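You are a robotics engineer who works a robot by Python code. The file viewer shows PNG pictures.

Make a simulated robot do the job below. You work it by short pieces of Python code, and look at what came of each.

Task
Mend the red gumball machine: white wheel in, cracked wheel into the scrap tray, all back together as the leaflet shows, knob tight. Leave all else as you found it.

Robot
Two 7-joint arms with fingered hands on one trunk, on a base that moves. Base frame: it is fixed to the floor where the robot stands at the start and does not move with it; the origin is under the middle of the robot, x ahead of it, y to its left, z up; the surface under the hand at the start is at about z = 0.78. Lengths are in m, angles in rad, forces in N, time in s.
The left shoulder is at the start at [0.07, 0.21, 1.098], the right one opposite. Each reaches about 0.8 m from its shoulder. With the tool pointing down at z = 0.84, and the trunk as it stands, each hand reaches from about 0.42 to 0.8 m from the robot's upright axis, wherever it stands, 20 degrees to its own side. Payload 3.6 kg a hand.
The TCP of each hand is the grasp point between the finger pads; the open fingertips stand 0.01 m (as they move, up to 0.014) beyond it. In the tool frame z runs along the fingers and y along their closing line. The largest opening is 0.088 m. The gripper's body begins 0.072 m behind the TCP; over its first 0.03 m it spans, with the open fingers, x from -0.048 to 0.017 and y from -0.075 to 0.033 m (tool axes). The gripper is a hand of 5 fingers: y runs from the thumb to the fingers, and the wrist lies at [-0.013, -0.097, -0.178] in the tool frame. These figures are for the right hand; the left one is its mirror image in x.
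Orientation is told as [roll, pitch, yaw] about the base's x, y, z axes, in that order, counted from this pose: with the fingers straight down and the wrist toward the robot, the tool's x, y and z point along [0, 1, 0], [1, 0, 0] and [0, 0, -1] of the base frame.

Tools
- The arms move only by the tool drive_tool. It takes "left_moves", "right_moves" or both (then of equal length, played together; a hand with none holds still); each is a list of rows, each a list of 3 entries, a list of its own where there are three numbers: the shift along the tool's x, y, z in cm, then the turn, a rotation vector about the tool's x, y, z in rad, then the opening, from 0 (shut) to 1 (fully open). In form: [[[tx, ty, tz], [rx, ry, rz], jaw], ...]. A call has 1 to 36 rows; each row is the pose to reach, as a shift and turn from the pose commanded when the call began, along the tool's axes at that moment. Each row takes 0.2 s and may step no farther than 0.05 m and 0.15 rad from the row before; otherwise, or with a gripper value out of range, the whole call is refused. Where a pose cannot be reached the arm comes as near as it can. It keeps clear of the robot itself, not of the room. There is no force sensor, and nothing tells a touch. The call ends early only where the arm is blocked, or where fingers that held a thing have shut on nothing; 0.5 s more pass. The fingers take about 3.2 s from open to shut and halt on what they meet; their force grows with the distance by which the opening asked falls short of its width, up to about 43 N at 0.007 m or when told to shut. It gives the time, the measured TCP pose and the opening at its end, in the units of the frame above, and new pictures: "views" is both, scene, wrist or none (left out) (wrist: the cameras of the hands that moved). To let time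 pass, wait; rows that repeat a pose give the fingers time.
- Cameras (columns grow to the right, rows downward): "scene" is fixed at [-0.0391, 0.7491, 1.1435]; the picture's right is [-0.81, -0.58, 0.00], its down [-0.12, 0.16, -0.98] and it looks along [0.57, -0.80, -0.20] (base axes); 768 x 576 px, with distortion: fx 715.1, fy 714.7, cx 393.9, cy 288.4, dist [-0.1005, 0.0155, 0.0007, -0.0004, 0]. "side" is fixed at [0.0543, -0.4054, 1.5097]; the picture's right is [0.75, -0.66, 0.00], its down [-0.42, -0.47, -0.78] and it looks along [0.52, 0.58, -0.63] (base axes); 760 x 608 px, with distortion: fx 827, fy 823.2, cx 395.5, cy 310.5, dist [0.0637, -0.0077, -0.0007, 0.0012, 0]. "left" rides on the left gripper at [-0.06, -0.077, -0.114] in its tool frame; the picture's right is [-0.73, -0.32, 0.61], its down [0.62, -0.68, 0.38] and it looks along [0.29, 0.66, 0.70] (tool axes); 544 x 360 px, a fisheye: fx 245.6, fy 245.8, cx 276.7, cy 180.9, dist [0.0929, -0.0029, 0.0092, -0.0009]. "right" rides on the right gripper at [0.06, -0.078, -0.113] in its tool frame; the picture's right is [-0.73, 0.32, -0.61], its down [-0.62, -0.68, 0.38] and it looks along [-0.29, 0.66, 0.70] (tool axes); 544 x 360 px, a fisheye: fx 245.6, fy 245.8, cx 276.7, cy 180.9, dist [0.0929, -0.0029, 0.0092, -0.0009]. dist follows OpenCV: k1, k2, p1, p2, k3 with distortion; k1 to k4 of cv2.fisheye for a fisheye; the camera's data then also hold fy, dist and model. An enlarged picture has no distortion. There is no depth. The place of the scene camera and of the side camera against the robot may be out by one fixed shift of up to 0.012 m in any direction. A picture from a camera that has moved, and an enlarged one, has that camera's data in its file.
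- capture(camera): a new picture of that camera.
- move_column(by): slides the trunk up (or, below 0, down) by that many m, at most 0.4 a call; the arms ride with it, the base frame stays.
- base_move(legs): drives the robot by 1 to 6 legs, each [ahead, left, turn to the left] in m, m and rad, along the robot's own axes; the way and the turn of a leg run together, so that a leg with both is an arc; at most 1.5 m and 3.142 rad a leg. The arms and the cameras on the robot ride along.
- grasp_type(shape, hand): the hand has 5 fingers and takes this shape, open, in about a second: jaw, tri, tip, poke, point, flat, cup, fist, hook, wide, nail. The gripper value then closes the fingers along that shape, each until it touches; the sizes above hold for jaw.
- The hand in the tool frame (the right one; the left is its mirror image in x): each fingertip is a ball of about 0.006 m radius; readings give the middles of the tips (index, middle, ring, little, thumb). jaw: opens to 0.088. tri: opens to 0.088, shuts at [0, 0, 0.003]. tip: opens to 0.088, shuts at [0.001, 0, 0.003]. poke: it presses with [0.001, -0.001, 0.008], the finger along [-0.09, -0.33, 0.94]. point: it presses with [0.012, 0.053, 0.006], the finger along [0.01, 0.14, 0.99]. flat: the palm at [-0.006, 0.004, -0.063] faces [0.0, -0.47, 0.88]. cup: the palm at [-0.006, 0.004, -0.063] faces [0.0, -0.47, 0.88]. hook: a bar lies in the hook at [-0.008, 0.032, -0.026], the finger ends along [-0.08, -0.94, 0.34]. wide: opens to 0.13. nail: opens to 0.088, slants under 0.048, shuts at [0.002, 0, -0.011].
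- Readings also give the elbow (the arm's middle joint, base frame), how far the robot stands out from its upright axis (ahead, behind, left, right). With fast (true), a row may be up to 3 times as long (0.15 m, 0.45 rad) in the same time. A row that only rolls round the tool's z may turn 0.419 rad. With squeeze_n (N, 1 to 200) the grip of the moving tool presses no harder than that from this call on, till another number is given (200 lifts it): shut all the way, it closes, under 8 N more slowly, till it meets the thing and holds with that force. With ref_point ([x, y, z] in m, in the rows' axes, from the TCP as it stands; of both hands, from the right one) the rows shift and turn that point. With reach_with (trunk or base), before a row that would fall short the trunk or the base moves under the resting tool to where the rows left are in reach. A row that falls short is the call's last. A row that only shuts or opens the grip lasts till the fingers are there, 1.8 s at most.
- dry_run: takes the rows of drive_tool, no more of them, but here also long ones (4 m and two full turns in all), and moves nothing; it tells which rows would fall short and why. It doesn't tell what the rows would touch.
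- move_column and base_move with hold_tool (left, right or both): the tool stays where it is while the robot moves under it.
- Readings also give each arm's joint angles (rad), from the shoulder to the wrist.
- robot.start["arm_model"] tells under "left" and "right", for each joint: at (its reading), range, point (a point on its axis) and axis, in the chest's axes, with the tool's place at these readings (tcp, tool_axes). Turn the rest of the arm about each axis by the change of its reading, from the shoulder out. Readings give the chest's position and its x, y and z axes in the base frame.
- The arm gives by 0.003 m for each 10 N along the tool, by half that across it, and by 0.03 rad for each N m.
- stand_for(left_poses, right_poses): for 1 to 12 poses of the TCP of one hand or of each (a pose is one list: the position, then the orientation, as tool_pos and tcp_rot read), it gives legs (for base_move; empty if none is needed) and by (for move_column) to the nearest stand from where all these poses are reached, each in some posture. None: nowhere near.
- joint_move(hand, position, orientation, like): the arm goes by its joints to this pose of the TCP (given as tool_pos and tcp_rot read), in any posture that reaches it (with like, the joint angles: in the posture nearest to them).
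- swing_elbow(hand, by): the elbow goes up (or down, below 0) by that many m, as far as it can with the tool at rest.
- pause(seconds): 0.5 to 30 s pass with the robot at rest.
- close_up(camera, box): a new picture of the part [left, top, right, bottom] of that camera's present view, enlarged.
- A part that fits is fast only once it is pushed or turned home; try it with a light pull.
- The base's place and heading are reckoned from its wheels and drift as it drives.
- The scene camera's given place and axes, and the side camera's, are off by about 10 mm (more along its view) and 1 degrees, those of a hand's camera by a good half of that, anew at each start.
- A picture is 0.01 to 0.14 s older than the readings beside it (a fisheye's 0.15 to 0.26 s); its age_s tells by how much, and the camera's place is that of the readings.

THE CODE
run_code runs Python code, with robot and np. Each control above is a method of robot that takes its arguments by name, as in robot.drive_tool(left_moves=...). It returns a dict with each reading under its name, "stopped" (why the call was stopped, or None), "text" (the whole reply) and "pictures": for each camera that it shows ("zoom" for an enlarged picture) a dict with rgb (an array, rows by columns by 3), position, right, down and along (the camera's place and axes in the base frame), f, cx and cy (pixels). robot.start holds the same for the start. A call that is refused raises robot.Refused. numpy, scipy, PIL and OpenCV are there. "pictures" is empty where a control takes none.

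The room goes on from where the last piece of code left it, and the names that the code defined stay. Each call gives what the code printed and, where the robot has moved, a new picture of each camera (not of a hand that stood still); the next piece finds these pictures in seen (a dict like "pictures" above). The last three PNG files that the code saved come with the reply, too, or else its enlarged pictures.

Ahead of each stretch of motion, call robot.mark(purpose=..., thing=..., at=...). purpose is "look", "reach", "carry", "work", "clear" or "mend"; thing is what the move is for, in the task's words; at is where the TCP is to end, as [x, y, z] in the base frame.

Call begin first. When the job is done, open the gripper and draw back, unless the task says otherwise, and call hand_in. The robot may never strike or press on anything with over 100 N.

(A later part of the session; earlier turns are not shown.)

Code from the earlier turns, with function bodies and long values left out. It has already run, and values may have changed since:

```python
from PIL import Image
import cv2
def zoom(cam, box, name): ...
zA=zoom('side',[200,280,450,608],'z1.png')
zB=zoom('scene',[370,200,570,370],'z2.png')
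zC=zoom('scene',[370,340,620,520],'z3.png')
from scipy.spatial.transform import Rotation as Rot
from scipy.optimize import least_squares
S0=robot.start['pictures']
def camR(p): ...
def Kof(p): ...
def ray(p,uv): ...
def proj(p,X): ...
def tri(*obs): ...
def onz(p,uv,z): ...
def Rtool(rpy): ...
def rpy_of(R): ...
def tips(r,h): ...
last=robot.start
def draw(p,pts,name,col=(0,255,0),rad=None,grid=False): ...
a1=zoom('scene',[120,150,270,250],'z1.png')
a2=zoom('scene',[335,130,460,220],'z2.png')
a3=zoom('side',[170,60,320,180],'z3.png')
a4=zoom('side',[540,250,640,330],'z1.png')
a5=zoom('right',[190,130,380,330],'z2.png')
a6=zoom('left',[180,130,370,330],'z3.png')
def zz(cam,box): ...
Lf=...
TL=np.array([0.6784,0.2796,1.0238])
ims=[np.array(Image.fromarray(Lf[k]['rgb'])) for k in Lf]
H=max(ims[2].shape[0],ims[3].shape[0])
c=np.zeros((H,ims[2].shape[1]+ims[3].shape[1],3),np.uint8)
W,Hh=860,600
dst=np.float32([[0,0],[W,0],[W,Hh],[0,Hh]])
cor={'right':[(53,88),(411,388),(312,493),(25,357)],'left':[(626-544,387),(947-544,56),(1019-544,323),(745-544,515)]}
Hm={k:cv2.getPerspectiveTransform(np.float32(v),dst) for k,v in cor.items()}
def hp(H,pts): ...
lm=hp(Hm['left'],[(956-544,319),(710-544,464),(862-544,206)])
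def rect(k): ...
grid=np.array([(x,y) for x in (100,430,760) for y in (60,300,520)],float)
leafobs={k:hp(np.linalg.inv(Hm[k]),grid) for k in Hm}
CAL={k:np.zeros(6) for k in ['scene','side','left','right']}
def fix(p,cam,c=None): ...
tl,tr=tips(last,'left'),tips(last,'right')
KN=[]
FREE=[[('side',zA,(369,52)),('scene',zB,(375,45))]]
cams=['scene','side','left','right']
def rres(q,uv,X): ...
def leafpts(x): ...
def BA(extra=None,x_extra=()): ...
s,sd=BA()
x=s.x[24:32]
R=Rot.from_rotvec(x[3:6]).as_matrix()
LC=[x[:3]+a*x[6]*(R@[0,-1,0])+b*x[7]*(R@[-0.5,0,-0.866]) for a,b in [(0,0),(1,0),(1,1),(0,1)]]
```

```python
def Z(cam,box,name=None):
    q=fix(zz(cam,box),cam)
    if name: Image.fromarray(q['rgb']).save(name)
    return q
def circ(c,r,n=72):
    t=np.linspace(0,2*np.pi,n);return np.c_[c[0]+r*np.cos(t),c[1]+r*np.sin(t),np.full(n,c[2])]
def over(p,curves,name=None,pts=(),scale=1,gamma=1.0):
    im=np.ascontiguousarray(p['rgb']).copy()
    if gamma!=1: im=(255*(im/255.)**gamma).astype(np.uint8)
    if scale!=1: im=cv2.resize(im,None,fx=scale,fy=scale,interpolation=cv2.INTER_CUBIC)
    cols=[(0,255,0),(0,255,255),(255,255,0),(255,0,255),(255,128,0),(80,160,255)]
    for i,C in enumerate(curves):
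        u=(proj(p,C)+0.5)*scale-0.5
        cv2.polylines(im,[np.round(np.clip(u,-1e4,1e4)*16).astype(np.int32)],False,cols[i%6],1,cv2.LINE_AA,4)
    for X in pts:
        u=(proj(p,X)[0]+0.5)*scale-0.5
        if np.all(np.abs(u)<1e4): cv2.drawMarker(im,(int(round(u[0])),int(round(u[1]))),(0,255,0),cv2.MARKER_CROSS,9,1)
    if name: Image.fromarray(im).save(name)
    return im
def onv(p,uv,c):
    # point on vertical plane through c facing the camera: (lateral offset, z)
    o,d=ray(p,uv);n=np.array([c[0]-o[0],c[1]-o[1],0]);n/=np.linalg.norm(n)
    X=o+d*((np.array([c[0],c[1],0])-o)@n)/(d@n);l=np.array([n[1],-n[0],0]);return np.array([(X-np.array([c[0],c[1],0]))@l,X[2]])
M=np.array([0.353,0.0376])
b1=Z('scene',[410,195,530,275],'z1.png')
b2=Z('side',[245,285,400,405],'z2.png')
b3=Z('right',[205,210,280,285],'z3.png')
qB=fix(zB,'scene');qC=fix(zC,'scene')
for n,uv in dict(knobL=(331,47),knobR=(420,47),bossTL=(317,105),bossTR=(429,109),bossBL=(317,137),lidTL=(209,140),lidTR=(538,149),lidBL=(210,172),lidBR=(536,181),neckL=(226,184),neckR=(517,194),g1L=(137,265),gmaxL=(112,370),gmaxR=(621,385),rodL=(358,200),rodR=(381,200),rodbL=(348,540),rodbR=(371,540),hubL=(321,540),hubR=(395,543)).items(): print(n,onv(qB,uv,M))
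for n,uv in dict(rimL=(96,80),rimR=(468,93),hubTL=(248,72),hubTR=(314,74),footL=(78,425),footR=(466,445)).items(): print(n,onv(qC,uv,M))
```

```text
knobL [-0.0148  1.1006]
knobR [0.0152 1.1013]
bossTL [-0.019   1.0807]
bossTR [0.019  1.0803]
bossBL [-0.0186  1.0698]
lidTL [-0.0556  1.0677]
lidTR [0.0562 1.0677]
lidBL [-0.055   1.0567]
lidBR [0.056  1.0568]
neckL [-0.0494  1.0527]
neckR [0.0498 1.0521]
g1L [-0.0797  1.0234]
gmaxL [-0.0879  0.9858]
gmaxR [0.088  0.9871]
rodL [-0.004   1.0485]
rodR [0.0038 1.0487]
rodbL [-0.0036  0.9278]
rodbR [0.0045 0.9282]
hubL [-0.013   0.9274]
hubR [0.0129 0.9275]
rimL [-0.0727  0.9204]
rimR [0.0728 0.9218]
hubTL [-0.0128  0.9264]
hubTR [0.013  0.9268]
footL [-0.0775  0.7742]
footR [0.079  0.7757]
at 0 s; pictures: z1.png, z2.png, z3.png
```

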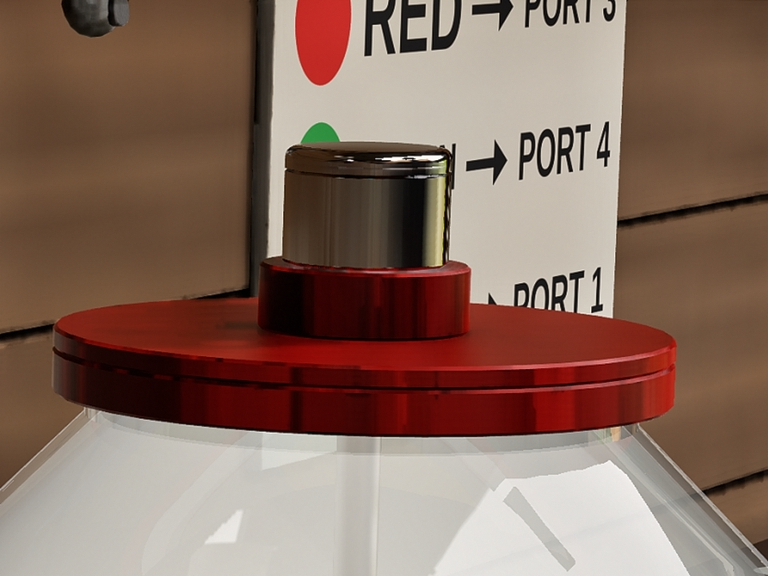

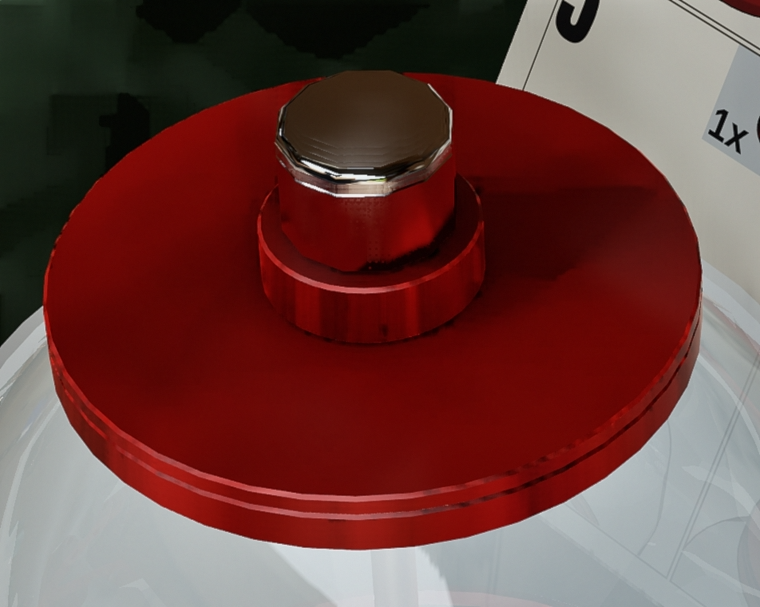

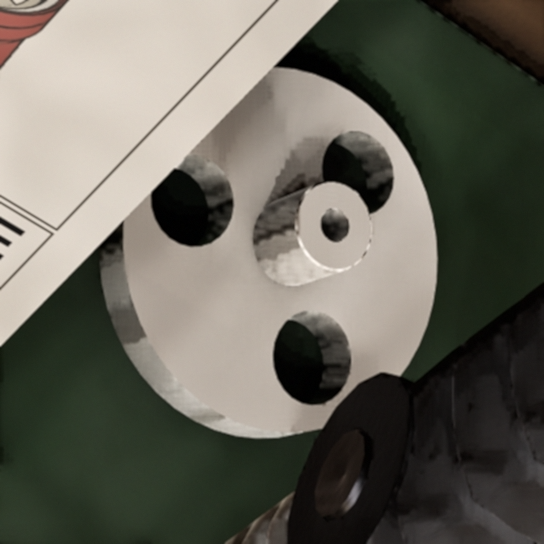

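```python
F0={k:fix(S0[k],k) for k in S0}
for uv in [(573,424),(607,394),(687,412),(0,493),(97,457),(590,576)]:
    print('scene',uv,onz(F0['scene'],uv,0.78))
for uv in [(310,216),(15,362),(688,462),(700,430)]:
    print('side',uv,onz(F0['side'],uv,0.78))
print('tray foot',onz(qC,(612,272),0.78),onz(qC,(720,172),0.78))
T=onz(qC,(612,272),0.78);print(onv(qC,(612,186),T))
for uv in [(612,186),(724,92),(480,52)]: print(onz(qC,uv,0.82))
print('table right edge',onz(F0['right'],(320,280),0.78),onz(F0['right'],(302,358),0.78),onz(F0['right'],(262,206),0.78))
print('tray corner',onz(F0['right'],(172,339),0.82),onz(F0['right'],(225,358),0.82))
def fitcirc(q,uvs,z):
    P=np.array([onz(q,uv,z) for uv in uvs]);s=least_squares(lambda x:np.hypot(P[:,0]-x[0],P[:,1]-x[1])-x[2],[*P.mean(0)[:2],0.03]);return s.x,np.abs(s.fun).max()
print('wheel',fitcirc(b3,[(280,67),(360,100),(420,185),(437,260),(425,340),(280,437),(200,405),(145,330),(123,240)],0.795))
for z in (0.82,0.825,0.83): print('hub top',z,fitcirc(b3,[(330,181),(372,230),(342,271),(299,222)],z))
AM=robot.start['arm_model']
def fk(h,q,allp=False):
    m=AM[h];R=np.eye(3);t=np.zeros(3);P=[]
    for i in range(7):
        a=np.array(m['axis'][i]);a/=np.linalg.norm(a);p=np.array(m['point'][i]);P.append(R@p+t)
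        Ri=Rot.from_rotvec(a*(q[i]-m['at'][i])).as_matrix();t=t+R@(p-Ri@p);R=R@Ri
    out=(R@np.array(m['tcp'])+t,R@np.array(m['tool_axes']).T)
    return out+(np.array(P),) if allp else out
def rows_to(r,h,poses,jaw=1):
    p0=np.array(r[h+'_tool_pos']);Rr=Rtool(r[h+'_tcp_rot'])
    return [[list(100*Rr.T@(np.array(p)-p0)),list(Rot.from_matrix(Rr.T@R).as_rotvec()),jaw] for p,R in poses]
def Ry(deg): return Rtool([0,0,np.radians(deg)])
d=robot.dry_run(left_moves=rows_to(last,'left',[([0.353,0.038,1.16],Ry(-60)),([0.353,0.038,1.095],Ry(-60))]))
print(d)
for h in ['left','right']:
  for yw in range(-180,181,30):
    r=robot.stand_for(**{h+'_poses':[[0.353,0.038,1.095,0,0,float(np.radians(yw))]]});print(h,yw,r['text'][:100].replace('\n',' '))
```

```text
scene (573, 424) [ 0.3053 -0.2174  0.78  ]
scene (607, 394) [ 0.311 -0.386  0.78 ]
scene (687, 412) [ 0.1764 -0.3745  0.78  ]
scene (0, 493) [0.7436 0.4092 0.78  ]
scene (97, 457) [0.749  0.2782 0.78  ]
scene (590, 576) [0.1411 0.1551 0.78  ]
side (310, 216) [0.7278 0.5739 0.78  ]
side (15, 362) [0.2199 0.5367 0.78  ]
side (688, 462) [ 0.7353 -0.1418  0.78  ]
side (700, 430) [ 0.7905 -0.1228  0.78  ]
tray foot [ 0.3047 -0.2088  0.78  ] [ 0.3139 -0.3916  0.78  ]
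[-0.0025  0.8232]
[ 0.3105 -0.2172  0.82  ]
[ 0.3212 -0.4116  0.82  ]
[ 0.4656 -0.4036  0.82  ]
table right edge [ 0.7339 -0.474   0.78  ] [ 0.5368 -0.4868  0.78  ] [ 0.8059 -0.2373  0.78  ]
tray corner [ 0.4686 -0.1829  0.82  ] [ 0.4771 -0.2808  0.82  ]
wheel (array([ 0.6866, -0.2328,  0.0547]), np.float64(0.0009792274153863634))
hub top 0.82 (array([ 0.6878, -0.233 ,  0.0128]), np.float64(0.0002608208411965622))
hub top 0.825 (array([ 0.6853, -0.2309,  0.0127]), np.float64(0.00025766702630525447))
hub top 0.83 (array([ 0.6827, -0.2287,  0.0125]), np.float64(0.00025451321137371155))
{'stopped': None, 'text': 'every row is in reach\nleft fingertips at the last pose, as now bent (base frame): [[0.373, -0.007, 1.094], [0.385, 0.0, 1.093], [0.397, 0.007, 1.096], [0.408, 0.015, 1.112], [0.327, 0.082, 1.095]]', 'every row is in reach': '', 'left fingertips at the last pose, as now bent (base frame)': [[0.373, -0.007, 1.094], [0.385, 0.0, 1.093], [0.397, 0.007, 1.096], [0.408, 0.015, 1.112], [0.327, 0.082, 1.095]], 'pictures': {}}
left -180 legs: [] by: 0.1
left -150 legs: [] by: 0.1
left -120 legs: [] by: 0.0
left -90 legs: [] by: 0.0
left -60 legs: [] by: 0.0
left -30 legs: [] by: 0.0
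left 0 legs: [] by: 0.0
left 30 legs: [] by: 0.0
left 60 legs: [] by: 0.0
left 90 legs: [] by: 0.1
left 120 legs: [] by: 0.2
left 150 legs: [] by: 0.2
left 180 legs: [] by: 0.1
right -180 legs: [] by: 0.2
right -150 legs: [] by: 0.2
right -120 legs: [[0.075, 0.075, 0.0]] by: 0.1
right -90 legs: [[0.0, 0.075, 0.0]] by: 0.1
right -60 legs: [] by: 0.1
right -30 legs: [] by: 0.0
right 0 legs: [] by: 0.0
right 30 legs: [] by: 0.0
right 60 legs: [] by: 0.0
right 90 legs: [] by: 0.0
right 120 legs: [] by: 0.0
right 150 legs: [] by: 0.0
right 180 legs: [] by: 0.2
at 0 s; pictures: scene, side
```

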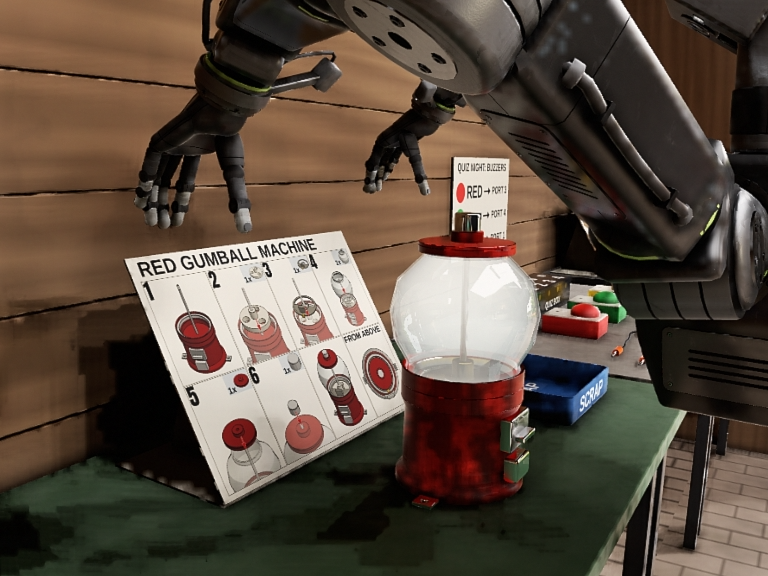

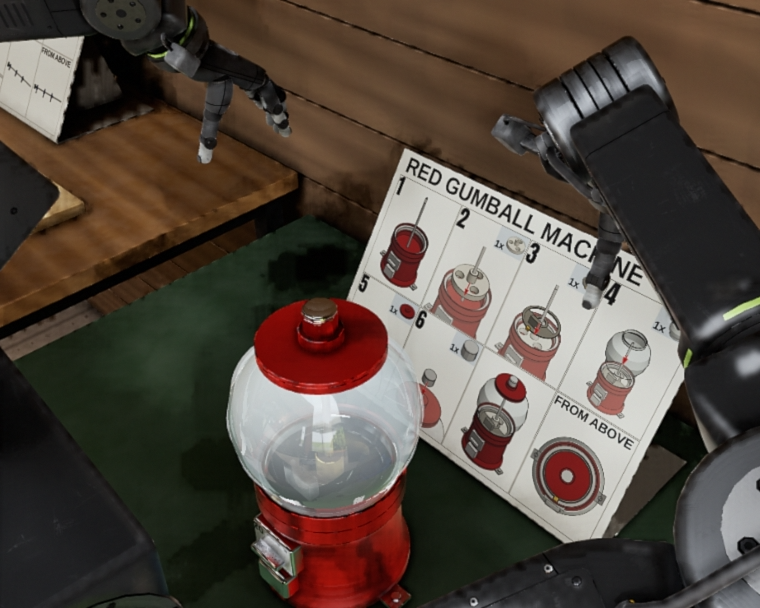

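```python
import time
def dry(h,poses,jaw=1,r=None):
    d=robot.dry_run(**{h+'_moves':rows_to(r or last,h,poses,jaw)});return d['text'].split('\n'+h+' fingertips')[0]
t=time.time()
for dz in (0,0.1,0.2):
  for h,y0,ys in [('left',-45,range(-30,150,15)),('left',-45,range(-60,-240,-15)),('right',45,range(30,-150,-15)),('right',45,range(60,240,15))]:
    ys=list(ys)
    print(dz,h,ys[0],ys[1],dry(h,[([0.353,0.038,1.095-dz],Ry(y0))]+[([0.353,0.038,1.095-dz],Ry(y)) for y in ys])[:230].replace('\n',' | '))
print(time.time()-t)
```

```text
0 left -30 -15 left hand would fall short: row 4, 5, 6, 7, 8, 9, 10, 11, 12, 13 (row 4: joint 2, 6 at its end (1 is at the shoulder); short by 0.001 m and 0.105 rad; the last pose is in reach with the trunk moved by 0.15 m; with reach_with the r
0 left -60 -75 left hand would fall short: row 8, 9, 10, 11, 12, 13 (row 8: joint 2, 6 at its end (1 is at the shoulder); short by 0.002 m and 0.209 rad; the last pose is in reach with the trunk moved by 0.15 m; with reach_with the robot looks f
0 right 30 15 right hand would fall short: row 9, 10, 11, 12, 13 (row 9: joint 1, 6 at its end (1 is at the shoulder); short by 0.003 m and 0.297 rad; the last pose is in reach with the trunk moved by 0.25 m; with reach_with the robot looks for
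0 right 60 75 right hand would fall short: row 5, 6, 7, 8, 9, 10, 11, 12, 13 (row 5: joint 6, 7 at its end (1 is at the shoulder); short by 0.002 m and 0.314 rad; the last pose is in reach with the trunk moved by 0.25 m; with reach_with the rob
0.1 left -30 -15 left hand would fall short: row 4, 5, 6, 7, 8, 9, 10, 11, 12, 13 (row 4: joint 2, 4, 6 at its end (1 is at the shoulder); short by 0.001 m and 0.209 rad; the last pose is in reach with the trunk moved by 0.05 m; with reach_with th
0.1 left -60 -75 left hand would fall short: row 8, 9, 10, 11, 12, 13 (row 8: joint 1, 2 at its end (1 is at the shoulder); short by 0.001 m and 0.122 rad; the last pose is in reach with the trunk moved by 0.05 m; with reach_with the robot looks f
0.1 right 30 15 right hand would fall short: row 9, 10, 11, 12, 13 (row 9: the arm would meet the robot's body; short by 0.0 m and 0.122 rad; the last pose is in reach with the trunk moved by 0.15 m; with reach_with the robot looks for a place fr
0.1 right 60 75 right hand would fall short: row 4, 5, 6, 7, 8, 9, 10, 11, 12, 13 (row 4: joint 7 at its end (1 is at the shoulder); short by 0.0 m and 0.052 rad; the last pose is in reach with the trunk moved by 0.15 m; with reach_with the robot
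0.2 left -30 -15 left hand would fall short: row 2, 3, 4, 5, 6, 7, 8, 9, 10, 11, 12, 13 (row 2: joint 2, 4 at its end (1 is at the shoulder); short by 0.001 m and 0.209 rad; another posture of the arm reaches the last pose; with reach_with the rob
0.2 left -60 -75 left hand would fall short: row 7, 8, 9, 10, 11, 12, 13 (row 7: joint 1, 2 at its end (1 is at the shoulder); short by 0.001 m and 0.122 rad; another posture of the arm reaches the last pose; with reach_with the robot looks for a 
0.2 right 30 15 right hand would fall short: row 10, 11, 12, 13 (row 10: the arm would meet the robot's body; short by 0.0 m and 0.314 rad; the last pose is in reach with the trunk moved by 0.05 m; with reach_with the robot looks for a place from
0.2 right 60 75 right hand would fall short: row 8, 9, 10, 11, 12, 13 (row 8: joint 3, 5 at its end (1 is at the shoulder); short by 0.001 m and 0.052 rad; the last pose is in reach with the trunk moved by 0.05 m; with reach_with the robot looks 
15.032819747924805
at 0 s; pictures: scene, side
```

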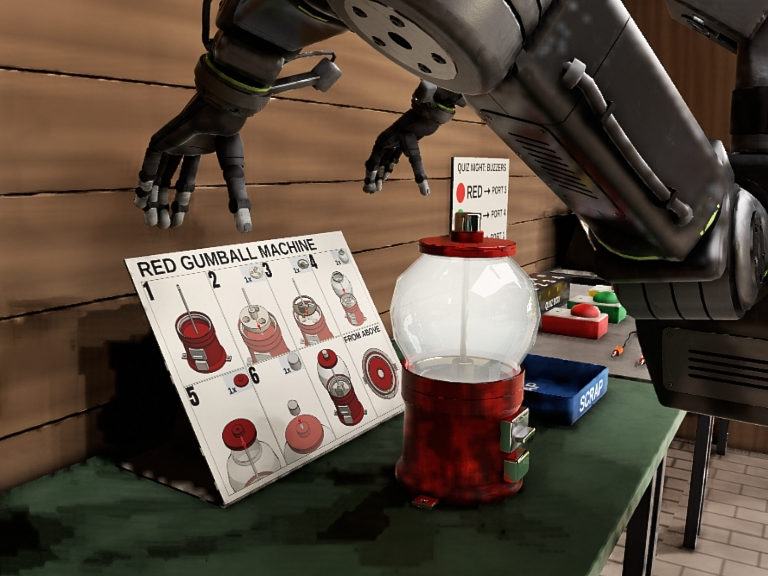

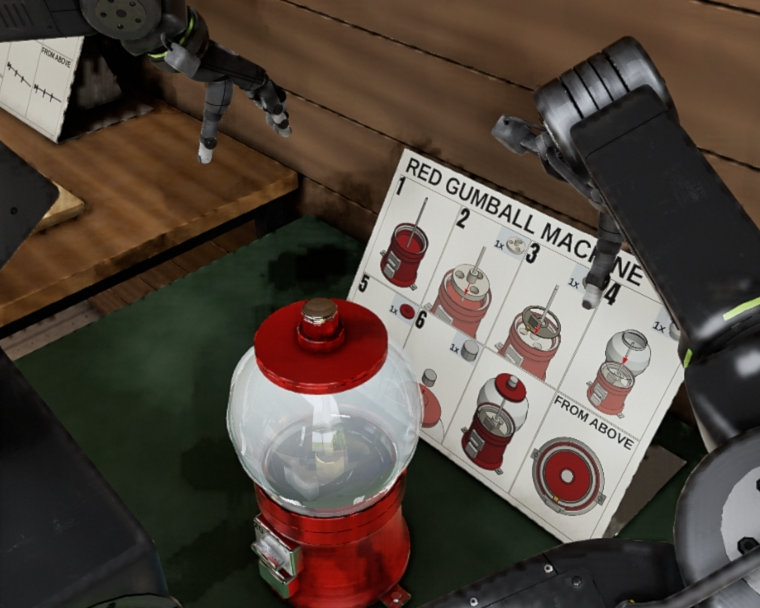

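```python
def _rv(a,t):
    K=np.array([[0,-a[2],a[1]],[a[2],0,-a[0]],[-a[1],a[0],0]]);return np.eye(3)+np.sin(t)*K+(1-np.cos(t))*K@K
AX={h:np.array(AM[h]['axis'])/np.linalg.norm(AM[h]['axis'],axis=1)[:,None] for h in AM}
PT={h:np.array(AM[h]['point']) for h in AM};RG={h:np.array(AM[h]['range']) for h in AM}
def fkj(h,q):
    m=AM[h];R=np.eye(3);t=np.zeros(3);P=[];A=[]
    for i in range(7):
        p=PT[h][i];P.append(R@p+t);A.append(R@AX[h][i]);Ri=_rv(AX[h][i],q[i]-m['at'][i]);t=t+R@(p-Ri@p);R=R@Ri
    x=R@np.array(m['tcp'])+t;P=np.array(P);A=np.array(A)
    return x,R@np.array(m['tool_axes']).T,np.vstack([np.cross(A,x-P).T,A.T]),P
def ik(h,pos,R,q,cz=1.098,n=60):
    q=np.array(q,float);tgt=np.array(pos)-[0.003,0,cz];lo,hi=RG[h].T
    for it in range(n):
        x,Rq,J,P=fkj(h,q);e=np.r_[tgt-x,0.3*Rot.from_matrix(R@Rq.T).as_rotvec()];J=J.copy();J[3:]*=0.3
        Ji=J.T@np.linalg.inv(J@J.T+1e-5*np.eye(6));g=np.exp(-6*(q-lo))-np.exp(-6*(hi-q));g=g/(np.abs(g).max()+0.02)
        dq=Ji@e+(0.12*(np.eye(7)-Ji@J)@g if it<n-5 else 0);q=q+dq*min(1,0.3/np.abs(dq).max())
    mg=np.minimum(q-lo,hi-q);return q,mg.min(),int(mg.argmin())+1,np.linalg.norm(e),P[3]+[0,0,cz]
for h,y0 in [('left',-60),('right',30)]:
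  for dz in (0,0.1,0.2,0.3):
    out={}
    for sg in (1,-1):
        q=last[h+'_joint angles']
        for y in range(y0,y0+sg*181,sg*20):
            q,m,j,e,el=ik(h,[0.353,0.038,1.093],Ry(y),q,1.098+dz,40);out[y]='%d:%.2f(%d)'%(y,m,j) if e<1e-3 else '%d:X'%y
    print(h,dz,' '.join(out[k] for k in sorted(out)))
```

```text
left 0 -240:-0.50(2) -220:-0.49(6) -200:-0.43(6) -180:-0.32(6) -160:-0.17(6) -140:-0.02(2) -120:0.09(2) -100:0.16(2) -80:0.20(2) -60:0.20(2) -40:0.15(2) -20:0.05(2) 0:-0.08(2) 20:-0.21(2) 40:-0.33(2) 60:-0.42(2) 80:-0.48(2) 100:-0.52(2) 120:-0.53(2)
left 0.1 -240:-0.47(2) -220:-0.41(2) -200:-0.33(2) -180:-0.23(2) -160:-0.12(2) -140:-0.01(2) -120:0.08(2) -100:0.15(2) -80:0.18(2) -60:0.10(4) -40:0.03(4) -20:0.01(2) 0:-0.13(2) 20:-0.27(2) 40:-0.37(2) 60:-0.44(2) 80:-0.48(2) 100:-0.50(2) 120:-0.53(2)
left 0.2 -240:-0.47(2) -220:-0.42(2) -200:-0.34(2) -180:-0.26(2) -160:-0.17(2) -140:-0.09(2) -120:-0.06(2) -100:-0.25(2) -80:-0.23(2) -60:0.07(4) -40:-0.00(4) -20:-0.09(2) 0:-0.22(2) 20:-0.35(2) 40:-0.43(2) 60:-0.48(2) 80:-0.51(2) 100:-0.53(2) 120:-0.56(2)
left 0.3 -240:-0.51(2) -220:-0.46(2) -200:-0.41(2) -180:-0.34(2) -160:-0.26(2) -140:-0.19(2) -120:-0.20(2) -100:-0.25(2) -80:-0.10(2) -60:-0.09(1) -40:-0.13(1) -20:-0.22(2) 0:-0.32(2) 20:-0.41(2) 40:-0.48(2) 60:-0.52(2) 80:-0.54(2) 100:-0.55(2) 120:-0.59(2)
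right 0 -150:-0.44(6) -130:-0.45(6) -110:-0.37(6) -90:-0.25(6) -70:-0.11(6) -50:0.00(6) -30:0.11(6) -10:0.20(6) 10:0.31(6) 30:0.33(4) 50:0.35(4) 70:0.27(7) 90:-0.10(7) 110:-0.41(7) 130:-0.67(7) 150:-0.89(7) 170:-1.09(7) 190:-1.24(7) 210:-1.41(6)
right 0.1 -150:-0.19(6) -130:-0.20(6) -110:-0.15(6) -90:-0.07(6) -70:0.04(6) -50:0.14(6) -30:0.23(6) -10:0.31(4) 10:0.22(4) 30:0.18(4) 50:0.20(4) 70:0.27(4) 90:-0.11(7) 110:-0.50(7) 130:-0.79(7) 150:-1.03(7) 170:-1.26(7) 190:-1.47(7) 210:-1.68(7)
right 0.2 -150:-0.02(6) -130:-0.05(6) -110:-0.03(6) -90:0.02(2) -70:0.04(2) -50:0.09(2) -30:0.16(2) -10:0.25(2) 10:0.19(4) 30:0.15(4) 50:0.17(4) 70:0.24(4) 90:-0.09(7) 110:-0.63(7) 130:-0.97(7) 150:-1.25(7) 170:-1.51(7) 190:-1.78(7) 210:-2.07(7)
right 0.3 -150:0.06(6) -130:0.02(6) -110:0.01(6) -90:0.01(2) -70:0.01(2) -50:0.04(2) -30:0.09(2) -10:0.17(2) 10:0.23(6) 30:0.25(4) 50:0.27(4) 70:0.34(4) 90:0.21(3) 110:-0.02(3) 130:-0.06(3) 150:-0.09(3) 170:-0.13(3) 190:-0.16(3) 210:-0.24(5)
at 0 s; pictures: none, as the robot has not moved
```

```python
def chain(h,poses,cz,q=None,n=40):
    q=last[h+'_joint angles'] if q is None else q;o=[]
    for p,R in poses:
        q,m,j,e,el=ik(h,p,R,q,cz,n);o.append('%.2f(%d)'%(m,j) if e<1e-3 else 'X')
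    return ' '.join(o)
for yw in (-30,-50,-70,-90):
  for dz in (0,0.1,0.15,0.2,0.25):
    R=Ry(yw)
    print(yw,dz,chain('left',[([0.353,0.038,1.07],R),([0.353,0.038,1.15],R),([0.353,0.038,1.27],R),([0.38,0.3,1.2],R),([0.55,0.43,0.935],R),([0.42,0.35,0.8],R),([0.3,0.4,0.8],R),([0.42,0.22,0.8],R)],1.098+dz))
def Rt(yaw,ty=0,tx=0): return Ry(yaw)@Rot.from_rotvec([0,np.radians(ty),0]).as_matrix()@Rot.from_rotvec([np.radians(tx),0,0]).as_matrix()
print('up in tool for ty=+35',Rt(0,35).T@[0,0,1])
for yw in (-60,-30,0,30,60,90):
  for dz in (0,0.1,0.2):
    R=Rt(yw,35)
    print('R',yw,dz,chain('right',[([0.353,0.038,1.15],R),([0.353,0.038,1.03],R),([0.353,0.038,0.92],R),([0.353,0.038,1.15],R),([0.39,-0.3,0.83],R),([0.687,-0.233,0.82],R)],1.098+dz), 'wrist',R@[-0.013,-0.097,-0.178],'cam',R@[0.06,-0.078,-0.113])
```

```text
-30 0 0.10(2) 0.10(2) -0.01(2) 0.11(6) 0.38(1) 0.46(4) 0.29(4) 0.24(4)
-30 0.1 -0.01(4) 0.10(4) 0.09(2) 0.01(6) 0.11(1) 0.00(1) 0.49(4) -0.10(1)
-30 0.15 -0.03(4) 0.02(4) 0.11(2) 0.07(6) -0.08(1) -0.37(1) 0.34(1) 0.59(4)
-30 0.2 -0.06(2) -0.02(4) 0.11(2) 0.16(6) -0.29(1) -0.91(1) -0.58(1) -0.45(1)
-30 0.25 -0.13(2) -0.02(2) 0.05(4) 0.14(4) -0.51(1) -1.26(1) -2.04(1) -1.04(1)
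-50 0 0.18(4) 0.17(2) 0.04(2) -0.02(6) 0.20(1) 0.51(1) 0.41(4) 0.35(4)
-50 0.1 0.04(4) 0.14(4) 0.15(2) 0.02(6) -0.05(1) -0.16(1) 0.35(5) 0.55(4)
-50 0.15 0.02(4) 0.07(4) 0.18(2) 0.08(6) -0.21(1) -0.47(1) -0.10(1) -0.45(1)
-50 0.2 0.02(2) 0.03(4) 0.18(4) 0.17(6) -0.39(1) -0.72(1) -0.76(1) -0.77(1)
-50 0.25 -0.05(2) 0.03(4) 0.09(4) 0.26(6) -0.58(1) -0.91(1) -1.03(1) -1.03(1)
-70 0 0.21(2) 0.19(2) 0.06(2) -0.14(6) 0.04(1) 0.29(1) 0.52(4) 0.49(4)
-70 0.1 0.13(4) 0.21(2) 0.17(2) -0.03(6) -0.19(1) -0.20(1) 0.38(5) 0.68(4)
-70 0.15 0.12(4) 0.16(4) 0.20(2) 0.04(6) -0.34(1) -0.43(1) -0.20(1) -0.45(1)
-70 0.2 0.06(2) 0.12(4) 0.21(2) 0.13(6) -0.52(1) -0.64(1) -0.60(1) -0.65(1)
-70 0.25 -0.01(2) 0.10(2) 0.18(4) 0.22(6) X -1.28(1) -1.12(1) -0.98(4)
-90 0 0.19(2) 0.16(2) 0.02(2) -0.30(6) -0.20(6) 0.15(1) 0.43(6) 0.40(6)
-90 0.1 0.15(2) 0.19(2) 0.15(2) -0.13(6) -0.35(1) -0.23(1) 0.19(1) -0.25(1)
-90 0.15 0.11(2) 0.17(2) 0.18(2) -0.04(6) -0.61(1) -0.43(1) -0.24(1) -0.42(1)
-90 0.2 0.05(2) 0.14(2) 0.19(2) 0.07(6) X -0.62(1) -0.54(1) -0.58(1)
-90 0.25 -0.02(2) 0.09(2) 0.18(2) 0.22(6) X -0.83(1) -0.79(1) -0.74(1)
up in tool for ty=+35 [ 0.5736  0.     -0.8192]
R -60 0 0.02(6) 0.17(6) 0.04(2) 0.02(6) -0.52(3) 0.39(5) wrist [-0.1461  0.0276  0.1384] cam [-0.0526  0.0597  0.127 ]
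R -60 0.1 0.15(6) 0.06(2) -0.07(2) 0.15(6) -0.46(3) 0.26(5) wrist [-0.1461  0.0276  0.1384] cam [-0.0526  0.0597  0.127 ]
R -60 0.2 0.10(2) -0.06(2) -0.10(6) 0.10(2) -0.35(5) 0.22(5) wrist [-0.1461  0.0276  0.1384] cam [-0.0526  0.0597  0.127 ]
R -30 0 0.21(6) 0.06(4) 0.03(4) 0.21(6) 0.05(5) 0.54(5) wrist [-0.1404 -0.0491  0.1384] cam [-0.0754  0.0254  0.127 ]
R -30 0.1 0.08(4) 0.03(4) 0.05(6) 0.08(4) -0.76(5) 0.33(5) wrist [-0.1404 -0.0491  0.1384] cam [-0.0754  0.0254  0.127 ]
R -30 0.2 0.02(4) 0.06(6) -0.08(6) 0.02(4) -0.80(5) -1.12(5) wrist [-0.1404 -0.0491  0.1384] cam [-0.0754  0.0254  0.127 ]
R 0 0 0.22(4) 0.00(4) -0.02(4) 0.22(4) 0.33(4) 0.06(7) wrist [-0.097  -0.1127  0.1384] cam [-0.078  -0.0157  0.127 ]
R 0 0.1 0.03(4) -0.03(4) -0.11(5) 0.03(4) 0.37(3) 0.12(3) wrist [-0.097  -0.1127  0.1384] cam [-0.078  -0.0157  0.127 ]
R 0 0.2 -0.03(4) -0.07(5) -0.38(5) -0.03(4) -1.84(5) X wrist [-0.097  -0.1127  0.1384] cam [-0.078  -0.0157  0.127 ]
R 30 0 0.36(4) 0.16(4) 0.14(4) 0.36(4) -0.66(7) X wrist [-0.0276 -0.1461  0.1384] cam [-0.0597 -0.0526  0.127 ]
R 30 0.1 0.18(4) 0.13(4) 0.26(4) 0.18(4) -0.94(7) X wrist [-0.0276 -0.1461  0.1384] cam [-0.0597 -0.0526  0.127 ]
R 30 0.2 0.13(4) 0.24(4) 0.36(5) 0.13(4) -0.98(7) X wrist [-0.0276 -0.1461  0.1384] cam [-0.0597 -0.0526  0.127 ]
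R 60 0 0.36(7) 0.37(7) 0.30(7) 0.36(7) -0.91(7) X wrist [ 0.0491 -0.1404  0.1384] cam [-0.0254 -0.0754  0.127 ]
R 60 0.1 0.37(7) 0.31(7) 0.15(7) 0.37(7) -1.07(7) X wrist [ 0.0491 -0.1404  0.1384] cam [-0.0254 -0.0754  0.127 ]
R 60 0.2 0.32(7) 0.17(7) -0.09(7) 0.33(7) -1.28(7) X wrist [ 0.0491 -0.1404  0.1384] cam [-0.0254 -0.0754  0.127 ]
R 90 0 -0.08(6) -0.12(7) -0.24(7) -0.08(6) -1.08(7) X wrist [ 0.1127 -0.097   0.1384] cam [ 0.0157 -0.078   0.127 ]
R 90 0.1 -0.11(7) -0.22(7) -0.42(7) -0.10(7) -1.30(7) X wrist [ 0.1127 -0.097   0.1384] cam [ 0.0157 -0.078   0.127 ]
R 90 0.2 -0.21(7) -0.40(7) -0.66(7) -0.19(7) -1.59(7) X wrist [ 0.1127 -0.097   0.1384] cam [ 0.0157 -0.078   0.127 ]
at 0 s; pictures: none, as the robot has not moved
```

```python
from scipy.spatial.transform import Slerp
CMD={h:[np.array(last[h+'_tool_pos']),Rtool([0,0,0]),1.0] for h in ['left','right']}
def plan(h,wps,v=0.04,w=0.13,blend=0.04,acc=0.015,n=None):
    # wps: (pos,R,jaw[,v]); None keeps the former value
    P=[CMD[h][0]];Rs=[CMD[h][1]];Jw=[CMD[h][2]];V=[]
    for x in wps:
        P.append(P[-1] if x[0] is None else np.array(x[0],float));Rs.append(Rs[-1] if x[1] is None else x[1]);Jw.append(Jw[-1] if x[2] is None else x[2]);V.append(x[3] if len(x)>3 else v)
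    P=np.array(P);m=len(V);L=np.linalg.norm(np.diff(P,axis=0),axis=1)
    u=np.linspace(0,m,400*m+1);X=np.array([np.interp(u,range(m+1),P[:,i]) for i in range(3)]).T
    for i in range(1,m):
        b=min(blend,0.5*L[i-1],0.5*L[i])
        if b<1e-4: continue
        ua,ub=i-b/L[i-1],i+b/L[i];A=P[i]+(P[i-1]-P[i])*b/L[i-1];B=P[i]+(P[i+1]-P[i])*b/L[i]
        k=(u>ua)&(u<ub);t=np.interp(u[k],[ua,i,ub],[0,.5,1])[:,None];X[k]=(1-t)**2*A+2*t*(1-t)*P[i]+t**2*B
    sl=Slerp(range(m+1),Rot.from_matrix(Rs));RR=sl(u);J=np.interp(u,range(m+1),Jw)
    dl=np.linalg.norm(np.diff(X,axis=0),axis=1);da=(RR[:-1].inv()*RR[1:]).magnitude();dj=np.abs(np.diff(J))
    vv=np.array(V)[np.minimum(u[:-1].astype(int),m-1)]
    ds=np.maximum.reduce([dl,da*0.15,dj*0.1])+1e-9;vm=ds/(np.maximum.reduce([dl/vv,da/w,dj/0.07])+1e-9)
    vm[0]=min(vm[0],acc/3);vm[-1]=min(vm[-1],acc/3)
    for i in range(1,len(vm)): vm[i]=min(vm[i],np.sqrt(vm[i-1]**2+2*acc*ds[i]))
    for i in range(len(vm)-2,-1,-1): vm[i]=min(vm[i],np.sqrt(vm[i+1]**2+2*acc*ds[i]))
    T=np.r_[0,np.cumsum(ds/vm)];N=n or int(np.ceil(T[-1]));tt=np.linspace(0,T[-1],N+1)[1:];uu=np.clip(np.interp(tt,T,u),0,m)
    return [(np.array([np.interp(a,u,X[:,i]) for i in range(3)]),sl(a).as_matrix(),float(np.interp(a,u,J))) for a in uu]
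def mkrows(h,poses):
    p0,Rr,_=CMD[h]
    return [[[float(a) for a in 100*Rr.T@(p-p0)],[float(a) for a in Rot.from_matrix(Rr.T@R).as_rotvec()],float(np.clip(j,0,1))] for p,R,j in poses]
def rep(r,hs):
    print('t',r['time_s'],'stopped',r['stopped'],'chest',r['chest position'])
    for h in hs:
        e=np.array(r[h+'_tool_pos'])-CMD[h][0];er=Rot.from_matrix(Rtool(r[h+'_tcp_rot'])@CMD[h][1].T).as_rotvec()
        print(h,r[h+'_tool_pos'],r[h+'_tcp_rot'],'w',r[h+'_grip_width'],'err mm',np.round(e*1000,1),'rot',np.round(er,3),'\n q',r[h+'_joint angles'],'elbow',r[h+'_elbow'],'\n tips',r[h+'_fingertips'])
def check(**pl):
    d=robot.dry_run(**{h+'_moves':mkrows(h,p) for h,p in pl.items()});t=d['text'];ok='every row is in reach' in t
    if not ok: print('DRY:',t[:600])
    return ok
def play(pl,test=True,**kw):
    global last
    if test and not check(**pl): raise RuntimeError('not in reach')
    r=robot.drive_tool(**{h+'_moves':mkrows(h,p) for h,p in pl.items()},**kw);last=r
    for h,p in pl.items(): CMD[h]=list(p[-1])
    rep(r,pl.keys())
    extra=[l for l in r['text'].split('\n') if not any(l.startswith(k) for k in ['time_s','left_','right_','trunk travel','robot x','stands out','chest'])]
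    if extra: print('NOTE',extra)
    if r['stopped']: raise RuntimeError('stopped: '+str(r['stopped']))
    return r
def go(h,wps,v=0.04,w=0.13,blend=0.04,acc=0.015,**kw): return play({h:plan(h,wps,v,w,blend,acc)},**kw)
def grip(h,j,n=1,**kw): return play({h:[(CMD[h][0],CMD[h][1],j)]*n},test=False,**kw)
def shape(h,s):
    global last
    last=robot.grasp_type(shape=s,hand=h);CMD[h][2]=1.0;rep(last,[h])
def mark(p,t,at): robot.mark(purpose=p,thing=t,at=[float(a) for a in at])
print('lid circle',[fitcirc(b2,[(44,290),(110,172),(230,97),(500,85),(620,142),(700,265),(640,390),(500,476),(360,495),(200,465),(90,390)],z) for z in (1.066,1.068)])
mark('reach','knob',[0.353,0.038,1.098])
shape('left','tri')
pl=plan('left',[([0.40,0.16,1.16],Ry(-75),0.8),([0.353,0.038,1.16],Ry(-122),0.65),([0.353,0.038,1.125],Ry(-130),0.6,0.02)],blend=0.05)
print(len(pl),check(left=pl))
```

```text
lid circle [(array([0.3552, 0.0402, 0.0554]), np.float64(0.0008208592310141177)), (array([0.3539, 0.0383, 0.0551]), np.float64(0.0008172510573743394))]
t 0.9 stopped None chest [0.0025, 0.0004, 1.0979]
left [0.4698, 0.3194, 1.1022] [-0.001, 0.001, 0.002] w 0.0864 err mm [0.4 0.2 0.2] rot [-0.001  0.001  0.002] 
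 q [-0.134, 2.066, 0.469, 1.995, 1.758, -1.1, 0.677] elbow [0.116, 0.4726, 1.2517] 
 tips [[-0.0072, 0.0486, 0.0014], [0.0068, 0.0507, 0.0022], [0.0207, -0.0068, -0.0419], [0.0308, -0.0068, -0.0474], [-0.0009, -0.0499, 0.0015]]
19 True
at 1 s; pictures: scene, side
```

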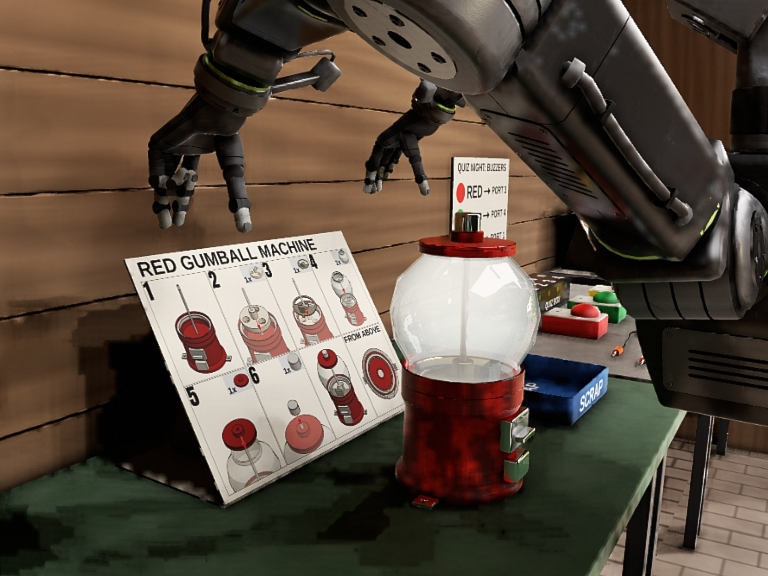

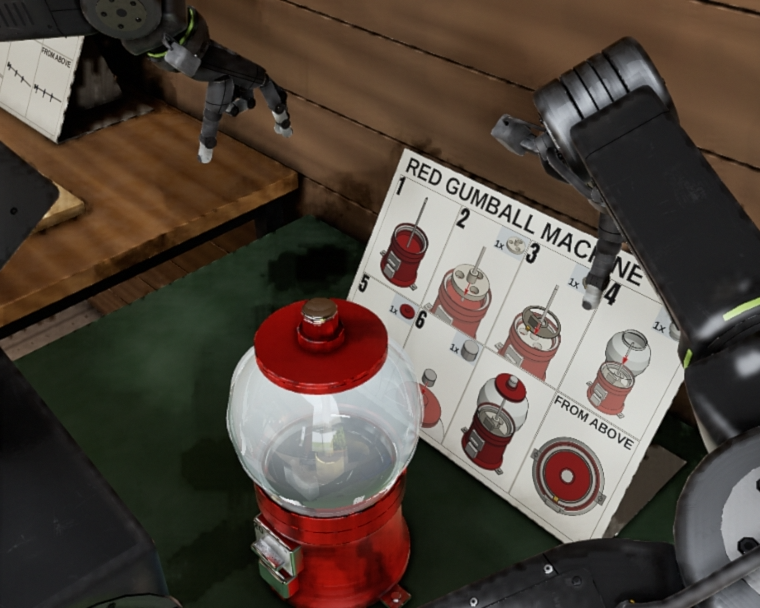

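```python
play({'left':pl})
def boxat(cam,X,half):
    p=fix(robot.capture(camera=cam)['pictures'][cam],cam);u=proj(p,X)[0];d=np.linalg.norm(np.array(X)-p['position']);s=half*p['f']/d;H,Wd=p['rgb'].shape[:2]
    return [max(0,u[0]-s),max(0,u[1]-s),min(Wd,u[0]+s),min(H,u[1]+s)]
def ZA(cam,X,half,name=None): return Z(cam,boxat(cam,X,half),name)
def ball(p,X,r=0.006):
    t=np.linspace(0,2*np.pi,40);d=np.array(X)-p['position'];d/=np.linalg.norm(d);a=np.cross(d,p['down']);a/=np.linalg.norm(a);b=np.cross(d,a)
    return X+r*(np.outer(np.cos(t),a)+np.outer(np.sin(t),b))
tl2=tips(last,'left')
c1,c2,c3=[ZA(c,[0.353,0.038,1.115],0.05) for c in ['scene','side','left']]
for i,c in enumerate([c1,c2,c3]): over(c,[ball(c,X) for X in tl2[[0,1,4]]]+[circ([*M,1.1015],0.015)],'z%d.png'%(i+1))
```

```text
t 6.0 stopped None chest [0.0024, 0.0003, 1.0985]
left [0.3536, 0.0375, 1.1258] [-0.001, -0.003, -2.269] w 0.0535 err mm [ 0.6 -0.5  0.8] rot [-0.002  0.003 -0.   ] 
 q [-0.846, 2.557, 1.328, 1.777, 2.777, -1.361, -1.182] elbow [0.2794, 0.3566, 1.2716] 
 tips [[-0.0067, 0.0319, 0.0029], [0.0073, 0.0314, 0.0041], [0.0211, -0.0062, -0.0471], [0.0312, -0.0074, -0.0517], [-0.0003, -0.0329, 0.0033]]
NOTE ["left joints allow a turn about the tool's z of: [0.0, -2.094]"]
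at 6 s; pictures: scene, left, side, z1.png, z2.png, z3.png
```

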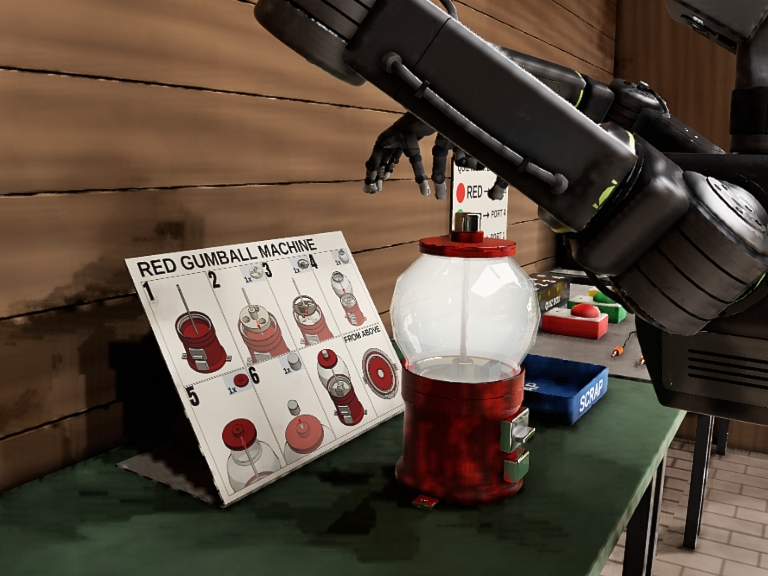

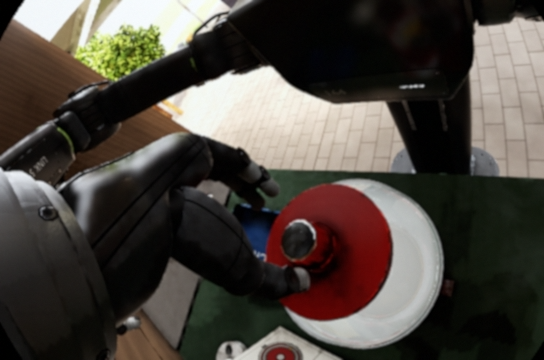

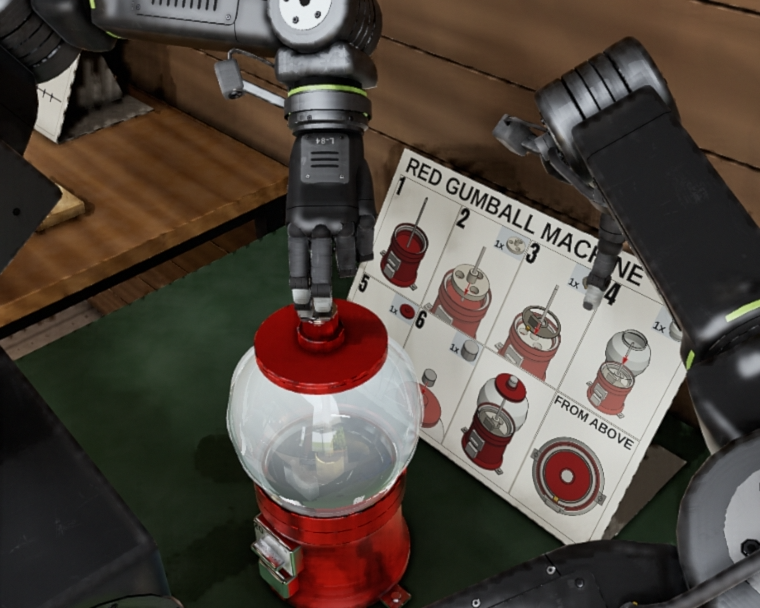

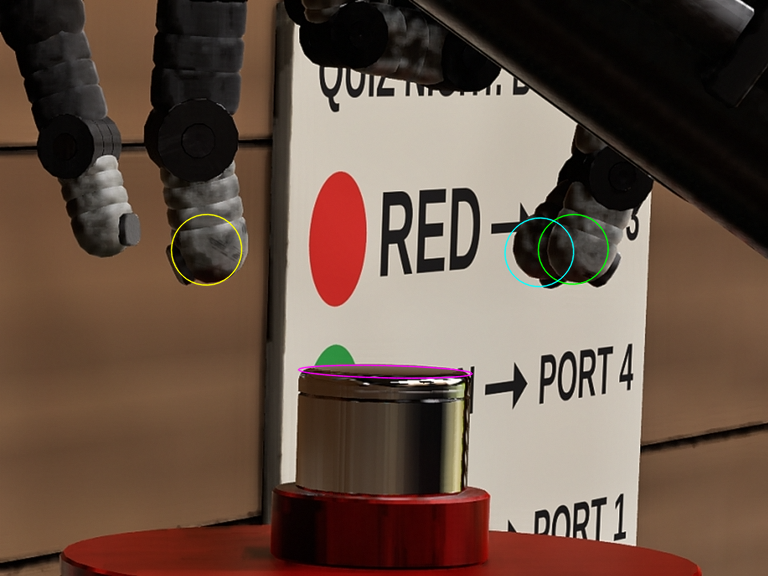

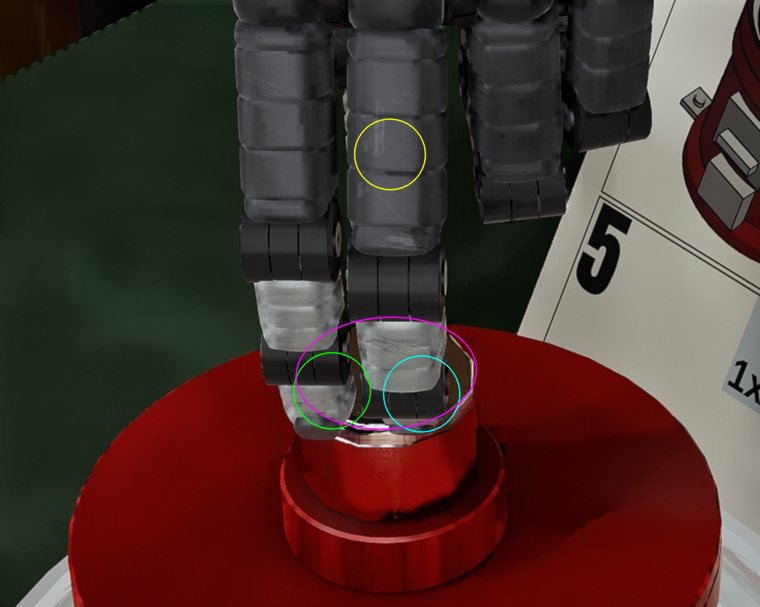

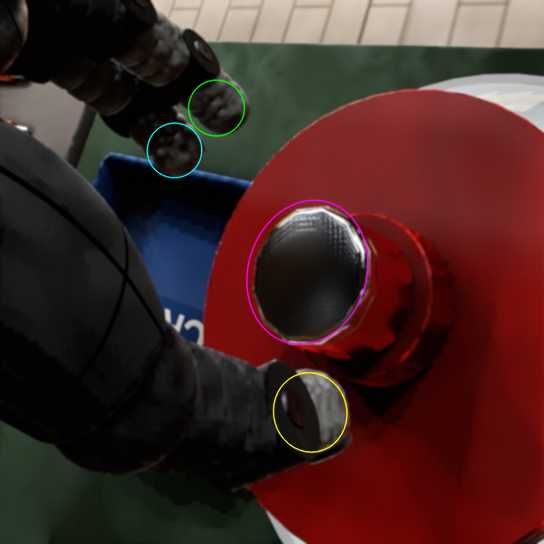

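```python
for uv,X in zip([(582,247),(548,250),(210,246)],tl2[[0,1,4]]): KN.append(('scene',c1['raw'],uv,X,0.0007))
KN.append(('side',c2['raw'],(318,394),tl2[0],0.0007));KN.append(('side',c2['raw'],(402,392),tl2[1],0.001))
for uv,X in zip([(220,107),(175,150),(313,412)],tl2[[0,1,4]]): KN.append(('left',c3['raw'],uv,X,0.0007))
FREE[0]=[('side',b2['raw'],(365,120)),('scene',b1['raw'],(369,147)),('left',c3['raw'],(309,273))]
d1=Z('left',[255,170,410,330],'z1.png')
s,sd=BA()
for i,k in enumerate(cams): print(k,CAL[k],sd[6*i:6*i+6])
print(s.x[24:],sd[24:]); print(np.round(s.fun[:24+2*len(KN)],1),np.round(s.fun[-6:],1))
def RF(q): return fix(q['raw'],q['cam'])
M=s.x[32:34].copy()
for n,uv in dict(kL=(284,170),kR=(451,172),ktop=(369,147),bossL=(260,263),bossR=(471,268),lidL=(53,328),lidR=(677,343)).items(): print(n,onv(RF(b1),uv,M))
over(RF(d1),[circ([*M,1.0677],0.0558),circ([*M,1.0805],0.019),circ([*M,1.099],0.0145)],'z1.png',scale=1.6)
```

```text
scene [-0.0223 -0.0068  0.0136  0.0033 -0.0135 -0.0096] [0.0016 0.0021 0.002  0.0018 0.0014 0.0015]
side [-0.003  -0.0051  0.007  -0.0111 -0.0099 -0.0017] [0.0022 0.0029 0.0018 0.0025 0.0017 0.0019]
left [-0.0054 -0.0072  0.0064  0.0003 -0.0018 -0.0009] [0.0034 0.0031 0.0015 0.0007 0.0008 0.001 ]
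right [ 0.006   0.0033  0.0041 -0.0006  0.0034 -0.0054] [0.0038 0.0038 0.0019 0.001  0.0011 0.0012]
[ 0.6635  0.2771  1.0452  0.0004 -0.0038  0.0551  0.4187  0.2988  0.354   0.0378  1.1012] [0.0007 0.0005 0.0007 0.0016 0.003  0.0019 0.0008 0.0007 0.0005 0.0008 0.0005]
[-1.1 -0.3  0.7  0.3 -1.1 -0.8 -0.2 -0.3  0.4 -0.9 -0.8 -0.1 -0.5 -0.7  0.6  0.1 -0.4 -0.2  0.6  0.3  0.4 -0.1  0.7 -1.1 -0.7 -0.4  0.3  1.   0.9  0.6  0.
  1.   1.2 -0.   0.7 -0.1  0.6  0.2  0.9 -0.3 -1.4 -0.2  1.4 -1.4  0.1 -0.8  0.5 -0.4 -0.4  0.3  0.  -0.3  0.4 -0.1 -0.1  0.6 -0.3  0.5 -0.4  0.3  0.7 -0.8
 -0.5  0.1  0.3 -0.1 -0.5  0.8  1.1 -0.1 -0.7 -0.1 -0.8 -0.1  0.4  0.4  1.3 -0.7  1.9  0.3 -0.5 -0.   0.4 -0.2  0.  -0.1] [-1.2  0.   0.   0.3 -1.1  0.5]
kL [-0.015  1.097]
kR [0.0147 1.0973]
ktop [-0.      1.1014]
bossL [-0.0188  1.0802]
bossR [0.0188 1.0802]
lidL [-0.0559  1.0675]
lidR [0.0558 1.0677]
at 6 s; pictures: z1.png
```

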